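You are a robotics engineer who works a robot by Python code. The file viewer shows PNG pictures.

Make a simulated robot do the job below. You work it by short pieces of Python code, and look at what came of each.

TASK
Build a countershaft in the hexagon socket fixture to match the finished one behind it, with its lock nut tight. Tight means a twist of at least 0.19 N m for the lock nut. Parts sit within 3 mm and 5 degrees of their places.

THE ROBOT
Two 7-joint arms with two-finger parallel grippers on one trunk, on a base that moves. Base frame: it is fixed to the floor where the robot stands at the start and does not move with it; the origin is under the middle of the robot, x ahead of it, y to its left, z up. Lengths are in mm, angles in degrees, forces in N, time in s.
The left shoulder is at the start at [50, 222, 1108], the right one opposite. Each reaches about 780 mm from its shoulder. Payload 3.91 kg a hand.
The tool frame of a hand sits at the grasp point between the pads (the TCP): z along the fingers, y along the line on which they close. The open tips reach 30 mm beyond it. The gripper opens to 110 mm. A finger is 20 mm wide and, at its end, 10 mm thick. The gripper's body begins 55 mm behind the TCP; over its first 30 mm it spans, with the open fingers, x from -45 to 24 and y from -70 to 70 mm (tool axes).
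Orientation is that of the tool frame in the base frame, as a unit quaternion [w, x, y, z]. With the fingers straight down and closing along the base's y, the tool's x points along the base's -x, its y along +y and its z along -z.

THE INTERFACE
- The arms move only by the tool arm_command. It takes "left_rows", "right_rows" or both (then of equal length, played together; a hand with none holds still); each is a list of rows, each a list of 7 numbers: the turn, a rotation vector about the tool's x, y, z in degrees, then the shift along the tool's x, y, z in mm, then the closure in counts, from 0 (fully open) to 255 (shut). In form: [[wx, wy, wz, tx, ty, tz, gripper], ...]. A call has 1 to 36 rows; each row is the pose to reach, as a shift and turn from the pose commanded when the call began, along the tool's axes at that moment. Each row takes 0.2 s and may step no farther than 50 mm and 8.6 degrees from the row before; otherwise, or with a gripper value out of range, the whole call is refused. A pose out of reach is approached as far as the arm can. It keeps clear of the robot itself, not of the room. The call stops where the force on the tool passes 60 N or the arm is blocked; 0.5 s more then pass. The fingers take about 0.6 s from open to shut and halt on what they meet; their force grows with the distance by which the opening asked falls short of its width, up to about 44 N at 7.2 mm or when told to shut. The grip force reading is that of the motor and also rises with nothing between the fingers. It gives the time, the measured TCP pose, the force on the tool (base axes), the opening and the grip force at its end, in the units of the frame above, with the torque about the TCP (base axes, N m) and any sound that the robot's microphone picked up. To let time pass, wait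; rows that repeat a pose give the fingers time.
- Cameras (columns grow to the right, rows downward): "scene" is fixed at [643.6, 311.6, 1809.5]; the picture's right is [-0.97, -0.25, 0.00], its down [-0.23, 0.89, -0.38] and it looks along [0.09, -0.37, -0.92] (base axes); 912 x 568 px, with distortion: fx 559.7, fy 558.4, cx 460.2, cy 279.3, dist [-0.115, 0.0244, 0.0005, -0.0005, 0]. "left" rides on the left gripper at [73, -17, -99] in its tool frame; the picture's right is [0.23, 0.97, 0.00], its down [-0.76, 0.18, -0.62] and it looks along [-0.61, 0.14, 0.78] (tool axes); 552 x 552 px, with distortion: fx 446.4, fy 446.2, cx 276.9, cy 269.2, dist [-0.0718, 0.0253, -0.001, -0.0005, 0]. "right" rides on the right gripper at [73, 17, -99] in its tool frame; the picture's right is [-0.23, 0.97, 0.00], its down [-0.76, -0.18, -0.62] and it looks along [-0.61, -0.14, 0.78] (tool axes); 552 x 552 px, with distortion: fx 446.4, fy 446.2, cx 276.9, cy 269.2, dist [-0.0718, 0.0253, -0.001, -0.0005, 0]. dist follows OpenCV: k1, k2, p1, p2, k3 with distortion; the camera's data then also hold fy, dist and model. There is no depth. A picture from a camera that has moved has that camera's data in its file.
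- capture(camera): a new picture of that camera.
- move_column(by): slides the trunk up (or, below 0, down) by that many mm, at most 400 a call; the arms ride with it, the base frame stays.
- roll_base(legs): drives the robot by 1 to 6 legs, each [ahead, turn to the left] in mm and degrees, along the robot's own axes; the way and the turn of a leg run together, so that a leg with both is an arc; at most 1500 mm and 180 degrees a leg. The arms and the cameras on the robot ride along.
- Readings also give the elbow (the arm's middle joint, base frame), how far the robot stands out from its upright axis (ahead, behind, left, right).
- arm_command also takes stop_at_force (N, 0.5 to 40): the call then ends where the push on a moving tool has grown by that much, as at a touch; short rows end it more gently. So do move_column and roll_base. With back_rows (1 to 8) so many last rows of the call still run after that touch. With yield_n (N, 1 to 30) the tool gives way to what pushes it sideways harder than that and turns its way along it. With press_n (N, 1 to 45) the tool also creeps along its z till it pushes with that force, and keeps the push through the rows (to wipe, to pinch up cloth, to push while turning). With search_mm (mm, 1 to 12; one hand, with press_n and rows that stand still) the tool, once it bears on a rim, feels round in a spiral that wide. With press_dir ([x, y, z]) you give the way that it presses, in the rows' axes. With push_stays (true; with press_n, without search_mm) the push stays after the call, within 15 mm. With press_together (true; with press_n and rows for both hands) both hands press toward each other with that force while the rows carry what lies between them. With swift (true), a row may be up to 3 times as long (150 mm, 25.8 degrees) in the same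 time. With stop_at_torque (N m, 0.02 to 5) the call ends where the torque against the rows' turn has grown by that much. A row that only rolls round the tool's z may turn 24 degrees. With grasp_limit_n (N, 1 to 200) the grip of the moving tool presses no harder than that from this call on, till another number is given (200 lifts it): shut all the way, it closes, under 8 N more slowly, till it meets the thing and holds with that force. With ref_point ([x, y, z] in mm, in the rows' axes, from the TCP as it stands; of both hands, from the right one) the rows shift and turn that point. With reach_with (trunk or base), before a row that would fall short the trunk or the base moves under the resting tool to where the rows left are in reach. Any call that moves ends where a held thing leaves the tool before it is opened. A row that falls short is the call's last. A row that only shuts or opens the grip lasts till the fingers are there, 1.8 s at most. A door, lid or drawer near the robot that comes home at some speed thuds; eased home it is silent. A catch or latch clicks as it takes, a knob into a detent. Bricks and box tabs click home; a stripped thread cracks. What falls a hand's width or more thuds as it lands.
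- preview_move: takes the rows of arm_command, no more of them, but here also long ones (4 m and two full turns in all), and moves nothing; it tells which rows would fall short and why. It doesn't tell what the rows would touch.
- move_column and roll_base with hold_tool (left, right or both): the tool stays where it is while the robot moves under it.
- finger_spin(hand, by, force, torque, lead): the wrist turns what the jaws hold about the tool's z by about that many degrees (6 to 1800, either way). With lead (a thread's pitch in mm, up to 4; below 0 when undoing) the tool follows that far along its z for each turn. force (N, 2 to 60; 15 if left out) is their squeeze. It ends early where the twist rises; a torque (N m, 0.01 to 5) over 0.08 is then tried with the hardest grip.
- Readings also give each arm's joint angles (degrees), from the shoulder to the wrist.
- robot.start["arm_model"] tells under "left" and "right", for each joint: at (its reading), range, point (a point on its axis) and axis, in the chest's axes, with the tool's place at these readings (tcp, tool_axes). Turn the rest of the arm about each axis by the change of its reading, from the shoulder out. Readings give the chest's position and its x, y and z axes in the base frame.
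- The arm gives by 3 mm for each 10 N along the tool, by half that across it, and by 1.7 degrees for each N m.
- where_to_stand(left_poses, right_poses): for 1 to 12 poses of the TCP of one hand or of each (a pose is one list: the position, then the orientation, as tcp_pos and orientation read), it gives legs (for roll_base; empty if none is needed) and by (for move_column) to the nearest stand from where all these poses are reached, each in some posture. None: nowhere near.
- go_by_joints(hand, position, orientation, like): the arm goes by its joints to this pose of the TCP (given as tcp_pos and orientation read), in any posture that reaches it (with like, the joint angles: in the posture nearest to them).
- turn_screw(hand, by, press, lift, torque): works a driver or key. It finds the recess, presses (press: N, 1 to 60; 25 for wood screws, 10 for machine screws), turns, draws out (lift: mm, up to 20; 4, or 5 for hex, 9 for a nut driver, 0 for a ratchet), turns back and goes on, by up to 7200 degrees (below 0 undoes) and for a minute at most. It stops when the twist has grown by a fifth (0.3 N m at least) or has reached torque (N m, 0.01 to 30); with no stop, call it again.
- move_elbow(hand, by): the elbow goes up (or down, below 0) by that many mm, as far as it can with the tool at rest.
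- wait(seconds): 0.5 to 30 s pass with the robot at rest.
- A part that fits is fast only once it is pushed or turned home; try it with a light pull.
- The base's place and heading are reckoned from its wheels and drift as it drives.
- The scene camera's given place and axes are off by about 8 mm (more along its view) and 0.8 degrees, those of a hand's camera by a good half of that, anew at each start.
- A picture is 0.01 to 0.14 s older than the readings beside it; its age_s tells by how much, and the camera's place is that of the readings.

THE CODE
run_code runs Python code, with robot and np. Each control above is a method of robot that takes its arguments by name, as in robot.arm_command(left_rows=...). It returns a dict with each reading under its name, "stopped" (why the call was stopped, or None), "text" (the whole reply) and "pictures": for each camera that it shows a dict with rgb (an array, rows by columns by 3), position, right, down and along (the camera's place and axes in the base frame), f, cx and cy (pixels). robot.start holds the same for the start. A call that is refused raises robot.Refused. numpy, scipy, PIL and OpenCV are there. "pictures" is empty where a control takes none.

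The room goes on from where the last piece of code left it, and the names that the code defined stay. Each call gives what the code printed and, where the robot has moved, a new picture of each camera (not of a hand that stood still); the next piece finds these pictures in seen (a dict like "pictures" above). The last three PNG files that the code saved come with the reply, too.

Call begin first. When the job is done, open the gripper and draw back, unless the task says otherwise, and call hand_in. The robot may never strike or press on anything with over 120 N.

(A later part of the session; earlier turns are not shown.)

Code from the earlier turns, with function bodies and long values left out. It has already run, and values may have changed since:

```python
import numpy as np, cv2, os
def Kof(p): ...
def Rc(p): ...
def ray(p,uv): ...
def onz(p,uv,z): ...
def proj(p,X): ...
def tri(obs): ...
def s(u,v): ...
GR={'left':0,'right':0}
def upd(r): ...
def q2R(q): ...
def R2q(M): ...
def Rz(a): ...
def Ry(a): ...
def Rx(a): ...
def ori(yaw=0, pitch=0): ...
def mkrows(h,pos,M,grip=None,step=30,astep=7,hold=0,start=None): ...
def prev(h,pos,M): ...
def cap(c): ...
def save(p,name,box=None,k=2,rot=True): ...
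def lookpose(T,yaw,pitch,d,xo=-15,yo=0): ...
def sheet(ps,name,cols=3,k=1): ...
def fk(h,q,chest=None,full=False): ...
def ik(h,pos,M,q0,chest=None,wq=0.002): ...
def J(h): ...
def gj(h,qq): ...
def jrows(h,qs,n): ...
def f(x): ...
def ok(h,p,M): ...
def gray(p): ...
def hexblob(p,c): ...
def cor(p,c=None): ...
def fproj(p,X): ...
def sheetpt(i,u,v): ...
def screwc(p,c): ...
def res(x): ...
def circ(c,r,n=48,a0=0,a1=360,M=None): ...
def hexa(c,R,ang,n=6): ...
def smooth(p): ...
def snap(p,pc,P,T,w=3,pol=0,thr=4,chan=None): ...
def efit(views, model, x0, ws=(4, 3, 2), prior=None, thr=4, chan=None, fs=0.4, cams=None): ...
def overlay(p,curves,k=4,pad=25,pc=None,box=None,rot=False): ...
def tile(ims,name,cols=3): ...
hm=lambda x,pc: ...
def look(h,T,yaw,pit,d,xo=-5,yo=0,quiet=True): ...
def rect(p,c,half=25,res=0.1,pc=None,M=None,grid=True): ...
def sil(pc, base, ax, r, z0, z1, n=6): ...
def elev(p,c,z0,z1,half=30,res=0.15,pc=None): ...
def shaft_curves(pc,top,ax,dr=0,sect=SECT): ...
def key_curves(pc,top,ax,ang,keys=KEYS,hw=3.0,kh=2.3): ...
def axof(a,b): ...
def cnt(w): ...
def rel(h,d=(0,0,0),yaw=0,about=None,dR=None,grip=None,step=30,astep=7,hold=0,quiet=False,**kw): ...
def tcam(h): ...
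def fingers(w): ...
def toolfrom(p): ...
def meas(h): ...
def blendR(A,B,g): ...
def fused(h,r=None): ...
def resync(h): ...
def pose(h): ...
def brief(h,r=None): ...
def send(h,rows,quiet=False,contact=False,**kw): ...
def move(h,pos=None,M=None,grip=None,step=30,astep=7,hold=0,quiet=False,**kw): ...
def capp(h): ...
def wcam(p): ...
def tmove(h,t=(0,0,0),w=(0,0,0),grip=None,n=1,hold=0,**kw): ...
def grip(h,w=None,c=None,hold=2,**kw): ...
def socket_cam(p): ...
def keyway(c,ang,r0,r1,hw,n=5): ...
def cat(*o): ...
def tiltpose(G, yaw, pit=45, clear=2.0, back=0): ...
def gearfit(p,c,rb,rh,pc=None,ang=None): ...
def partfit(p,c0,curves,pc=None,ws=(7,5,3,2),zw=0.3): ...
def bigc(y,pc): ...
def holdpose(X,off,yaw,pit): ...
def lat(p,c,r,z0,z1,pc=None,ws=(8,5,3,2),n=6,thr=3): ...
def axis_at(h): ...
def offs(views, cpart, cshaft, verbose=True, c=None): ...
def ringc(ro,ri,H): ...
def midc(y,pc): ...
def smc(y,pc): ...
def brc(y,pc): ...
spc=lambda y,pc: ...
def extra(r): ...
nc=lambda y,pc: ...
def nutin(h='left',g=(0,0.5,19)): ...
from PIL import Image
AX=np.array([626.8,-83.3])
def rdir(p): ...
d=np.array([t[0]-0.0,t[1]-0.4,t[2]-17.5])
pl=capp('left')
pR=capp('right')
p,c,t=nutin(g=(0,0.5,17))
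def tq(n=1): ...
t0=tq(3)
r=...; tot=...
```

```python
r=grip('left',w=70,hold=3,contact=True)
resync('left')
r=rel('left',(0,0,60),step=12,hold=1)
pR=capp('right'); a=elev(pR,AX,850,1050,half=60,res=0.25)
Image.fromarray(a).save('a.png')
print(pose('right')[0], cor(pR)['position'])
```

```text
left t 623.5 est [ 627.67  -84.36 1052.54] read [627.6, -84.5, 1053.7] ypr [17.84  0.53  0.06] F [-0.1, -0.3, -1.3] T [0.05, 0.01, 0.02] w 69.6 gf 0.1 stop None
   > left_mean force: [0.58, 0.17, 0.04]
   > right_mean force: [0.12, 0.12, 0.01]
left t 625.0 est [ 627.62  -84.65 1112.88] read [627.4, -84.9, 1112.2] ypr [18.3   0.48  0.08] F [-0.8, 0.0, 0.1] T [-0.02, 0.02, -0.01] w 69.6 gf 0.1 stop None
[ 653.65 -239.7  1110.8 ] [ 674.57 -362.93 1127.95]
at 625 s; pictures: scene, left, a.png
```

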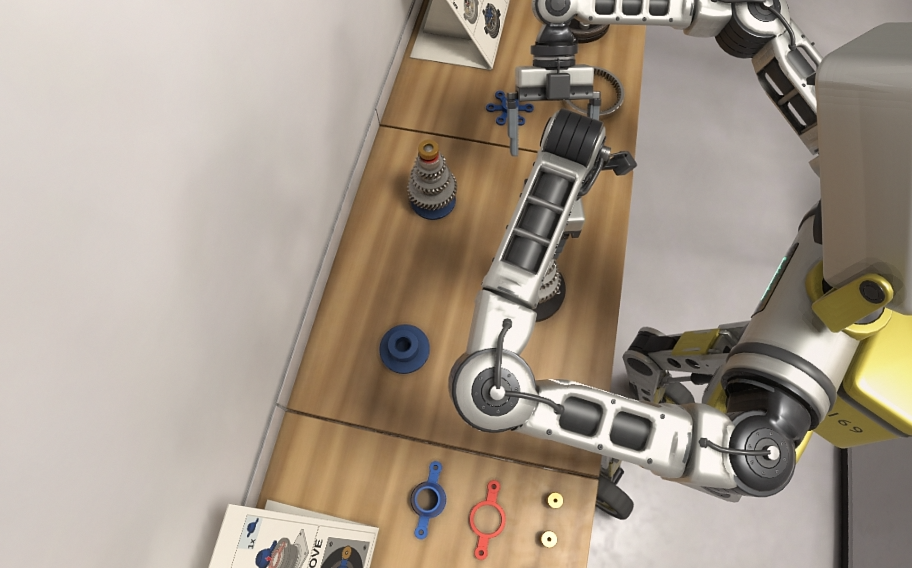

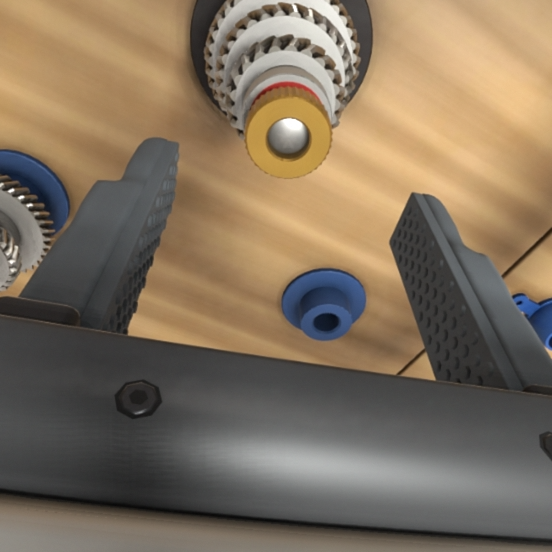

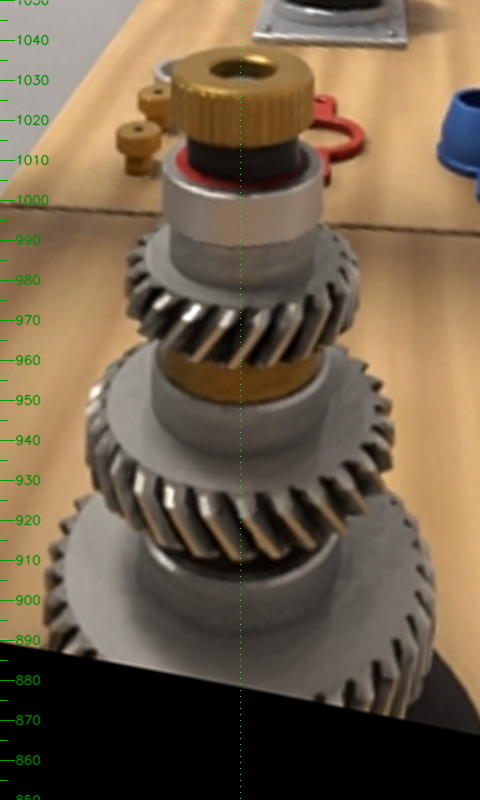

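```python
print(ok('left',[600,120,1130],ori(0,0)))
r=move('left',[600,120,1130],ori(0,0),step=25,grip=0,hold=1)
SM=np.array([854,-224.])
camp=np.array([650,-375,1120.])
def hp(yaw,pit,camp=camp):
    M=ori(yaw,pit); return camp-M@np.array([73,17,-99.]),M
for yw in (95,80,65,55,45):
    p,M=hp(yw,36); print(yw,p,ok('right',p,M))
```

```text
True
left t 627.3 est [ 600.5   119.6  1130.17] read [601.5, 118.8, 1130.5] ypr [-0.11  0.04  0.04] F [-0.1, -0.6, -0.5] T [0.01, 0.0, -0.01] w 109.7 gf 0.1 stop None
95 [ 656.72 -256.72 1082.82] True
80 [ 687.1  -262.48 1082.82] True
65 [ 714.96 -275.92 1082.82] True
55 [ 731.18 -288.71 1082.82] True
45 [ 744.93 -304.11 1082.82] True
at 627 s; pictures: scene, left
```

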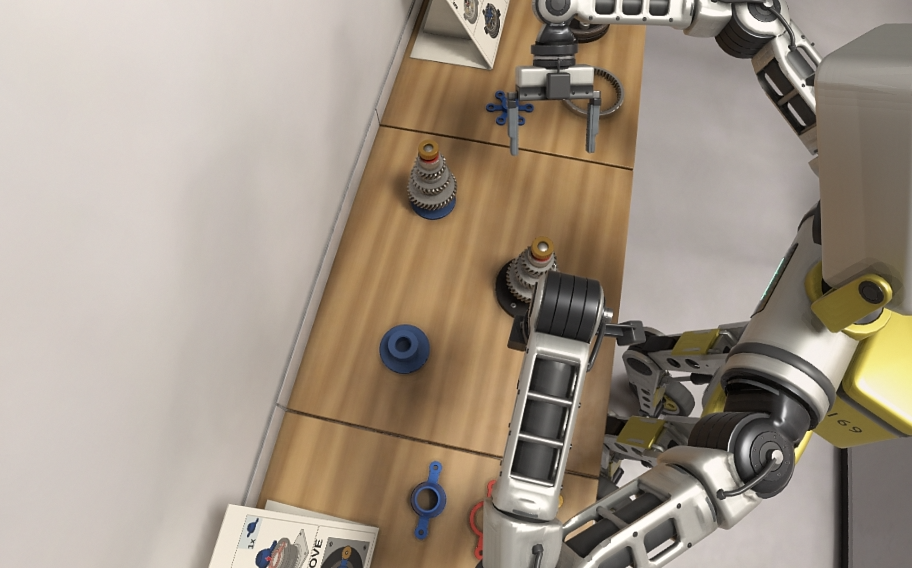

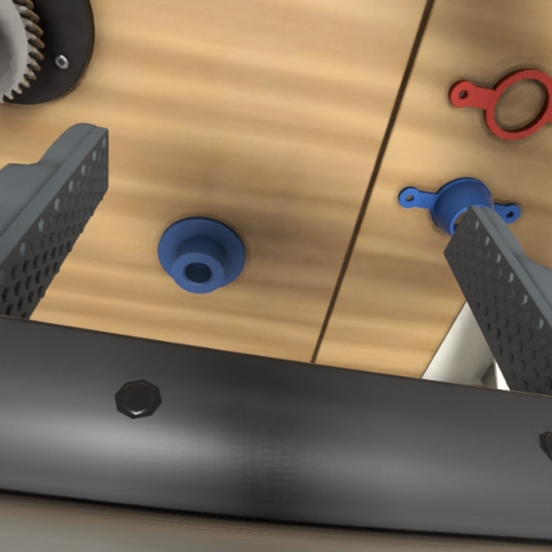

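```python
camp=np.array([612,-366,1122.])
p1,M1=hp(92,34,camp); p2,M2=hp(42,34,camp)
print(p1,ok('right',p1,M1),p2,ok('right',p2,M2))
if ok('right',p1,M1):
    move('right',p1,M1,step=15,astep=5,hold=1); pa=capp('right')
    if ok('right',p2,M2):
        move('right',p2,M2,step=15,astep=5,hold=1); pb=capp('right')
        tile([elev(pa,[627,-84.3],845,1045,half=60,res=0.25),elev(pb,SM,839,1039,half=60,res=0.25)],'a.png')
```

```text
[ 624.95 -249.6  1080.75] True [ 709.49 -301.09 1080.75] True
right t 628.5 est [ 624.66 -249.23 1080.73] read [624.1, -248.5, 1080.7] ypr [ 92.   -34.1   -0.07] F [0.0, -0.4, 0.3] T [0.02, -0.02, 0.02] w 109.9 gf 0.1 stop None
right t 631.1 est [ 709.57 -301.52 1080.48] read [709.8, -302.8, 1079.7] ypr [ 42.01 -33.99  -0.03] F [-0.1, 0.0, 0.8] T [0.0, -0.01, -0.04] w 109.9 gf 0.1 stop None
at 631 s; pictures: scene, right, a.png
```

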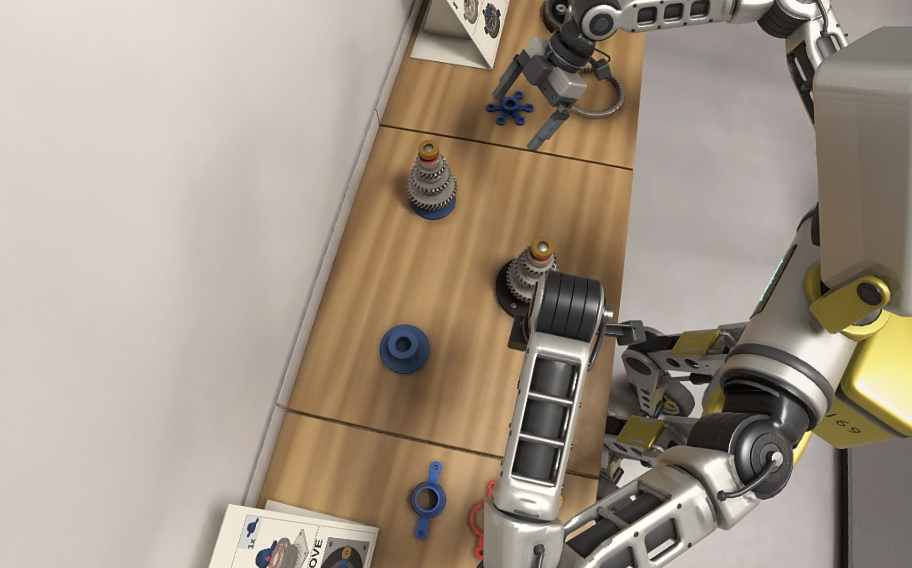

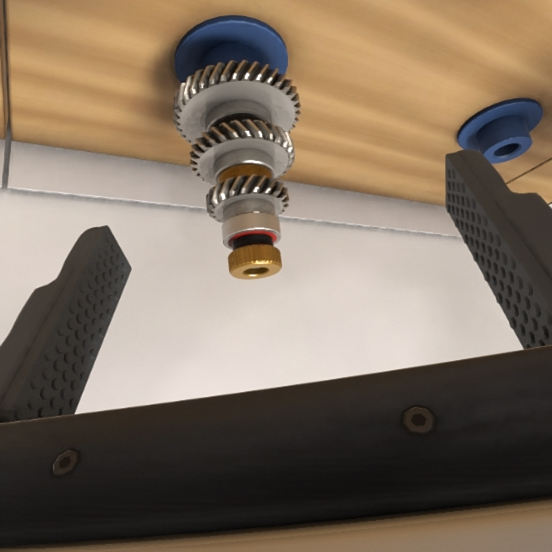

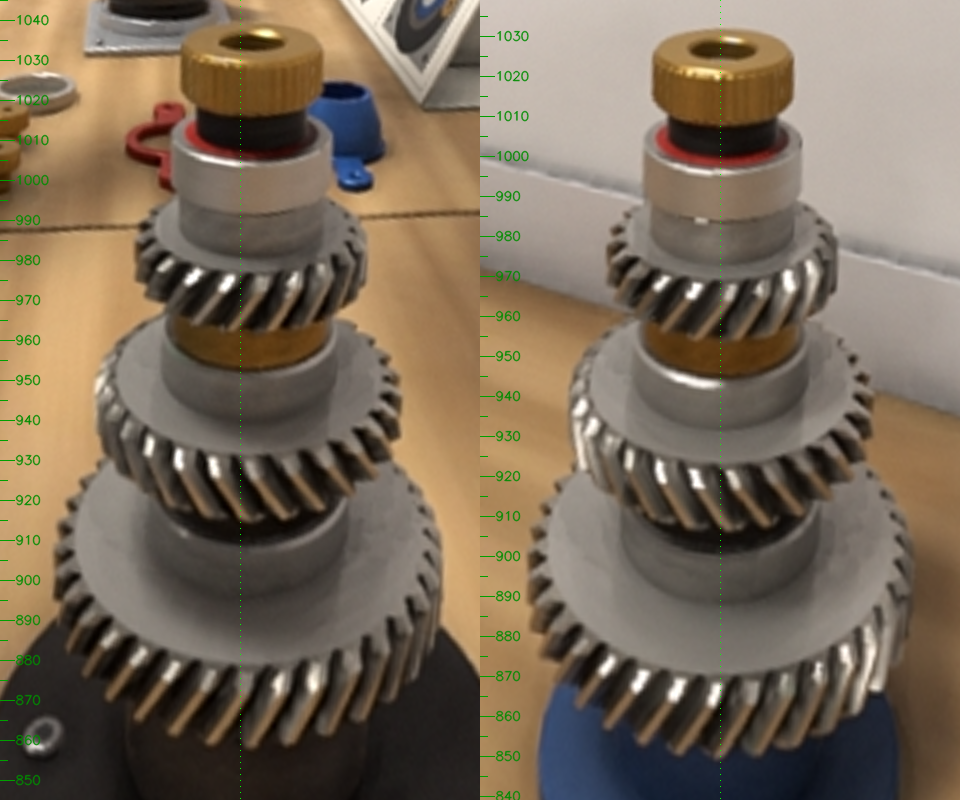

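```python
pt,Mt=np.array([590,-340,1150.]),ori(70,34)
if ok('right',pt,Mt): move('right',pt,Mt,step=20,astep=5,hold=1)
if ok('left',[590,200,1160],ori(0,0)): move('left',[590,200,1160],ori(0,0),step=20,hold=1)
r=robot.wait(seconds=2); print(r['left_width'],r['right_width'],r['left_contact_force'],r['right_contact_force'])
s=robot.capture(camera='scene')['pictures']['scene']['rgb']
Image.fromarray(np.vstack([robot.start['pictures']['scene']['rgb'],s])).save('a.png')
```

```text
right t 633.2 est [ 589.78 -339.72 1150.02] read [588.9, -338.6, 1150.1] ypr [ 70.08 -34.03  -0.09] F [-0.5, 0.7, -0.2] T [0.04, 0.01, -0.01] w 109.9 gf 0.0 stop None
left t 634.9 est [ 589.98  200.25 1160.25] read [589.9, 201.0, 1161.0] ypr [-0.06  0.03 -0.  ] F [-1.0, -0.7, 0.0] T [-0.03, 0.02, -0.01] w 109.7 gf 0.0 stop None
109.7 109.9 [0.2, 0.6, 0.1] [0.5, -1.0, -0.7]
at 637 s; pictures: scene, right, left, a.png
```

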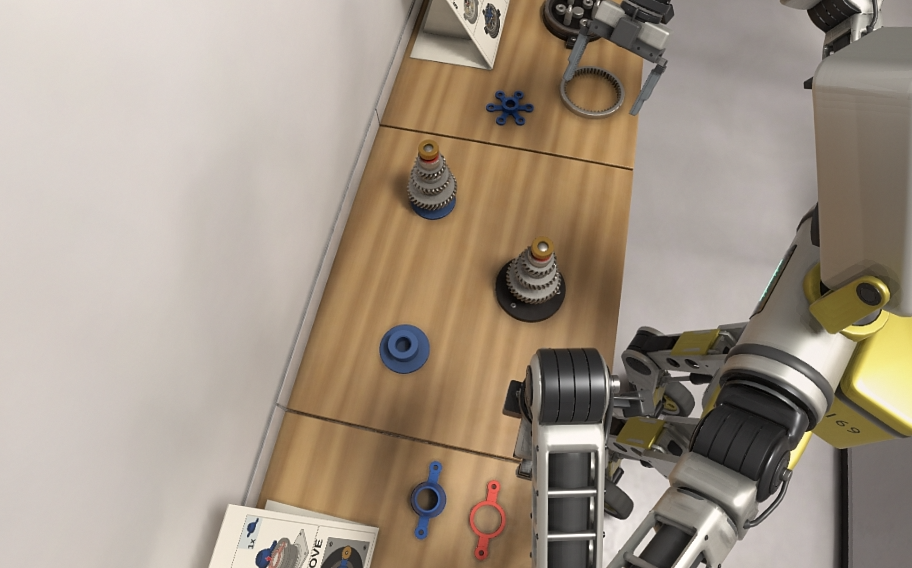

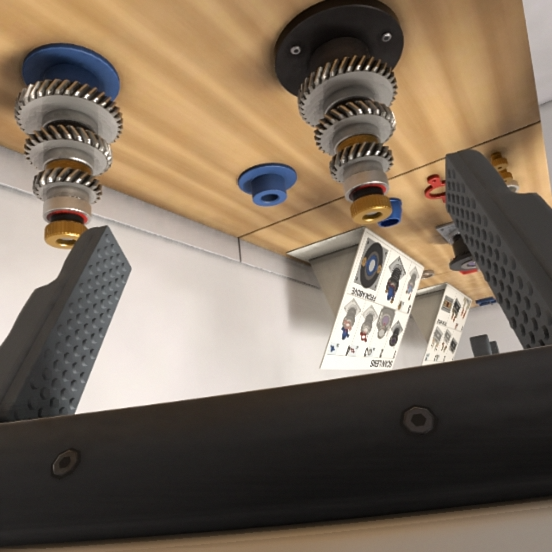

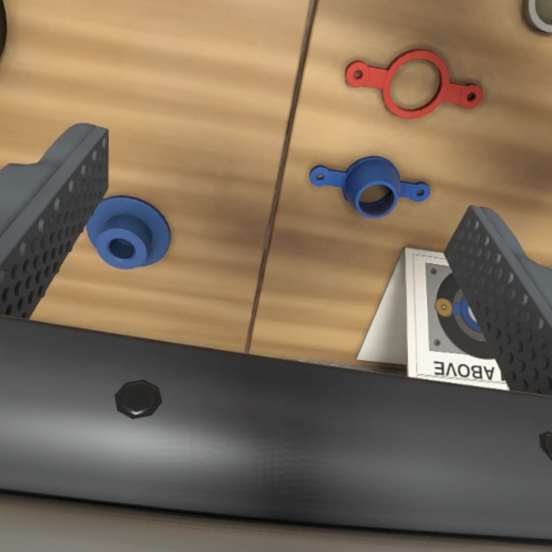

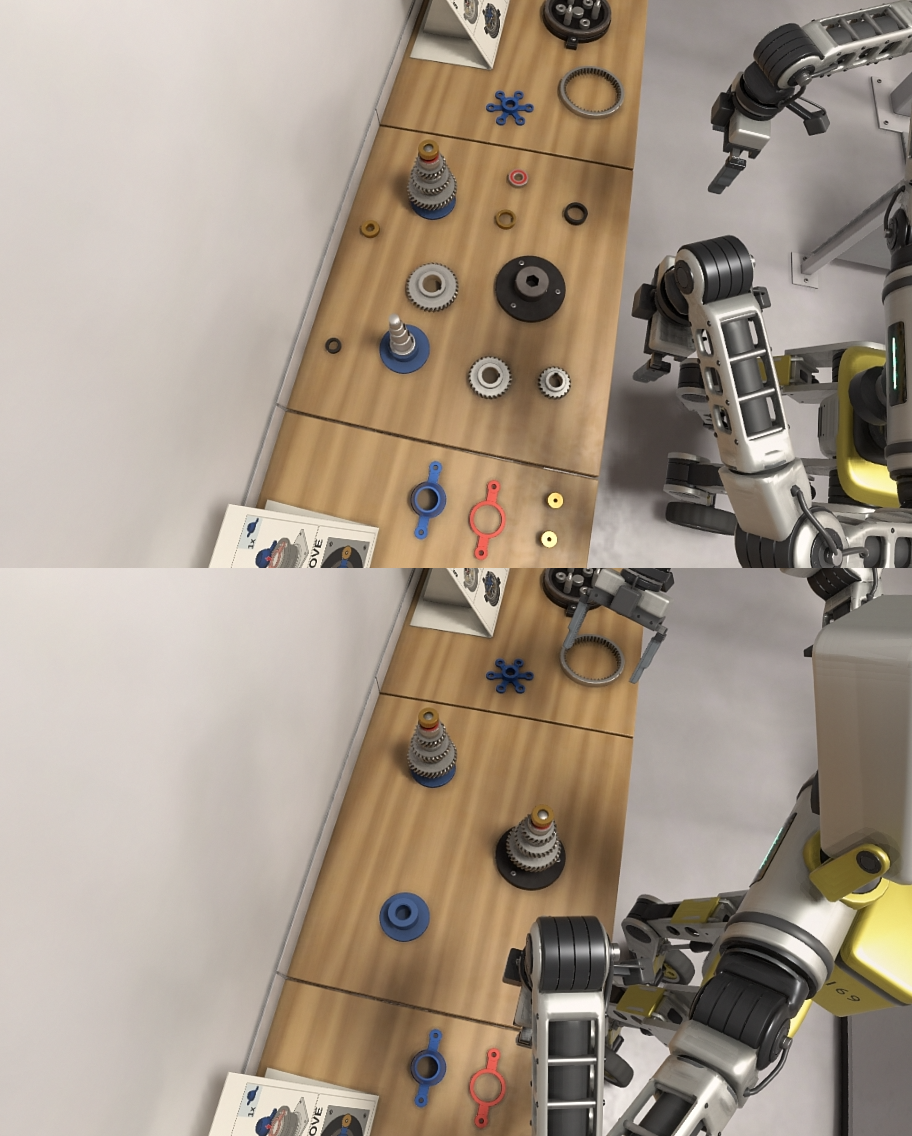

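Request:
hand_in()

```text
Handed in.
```

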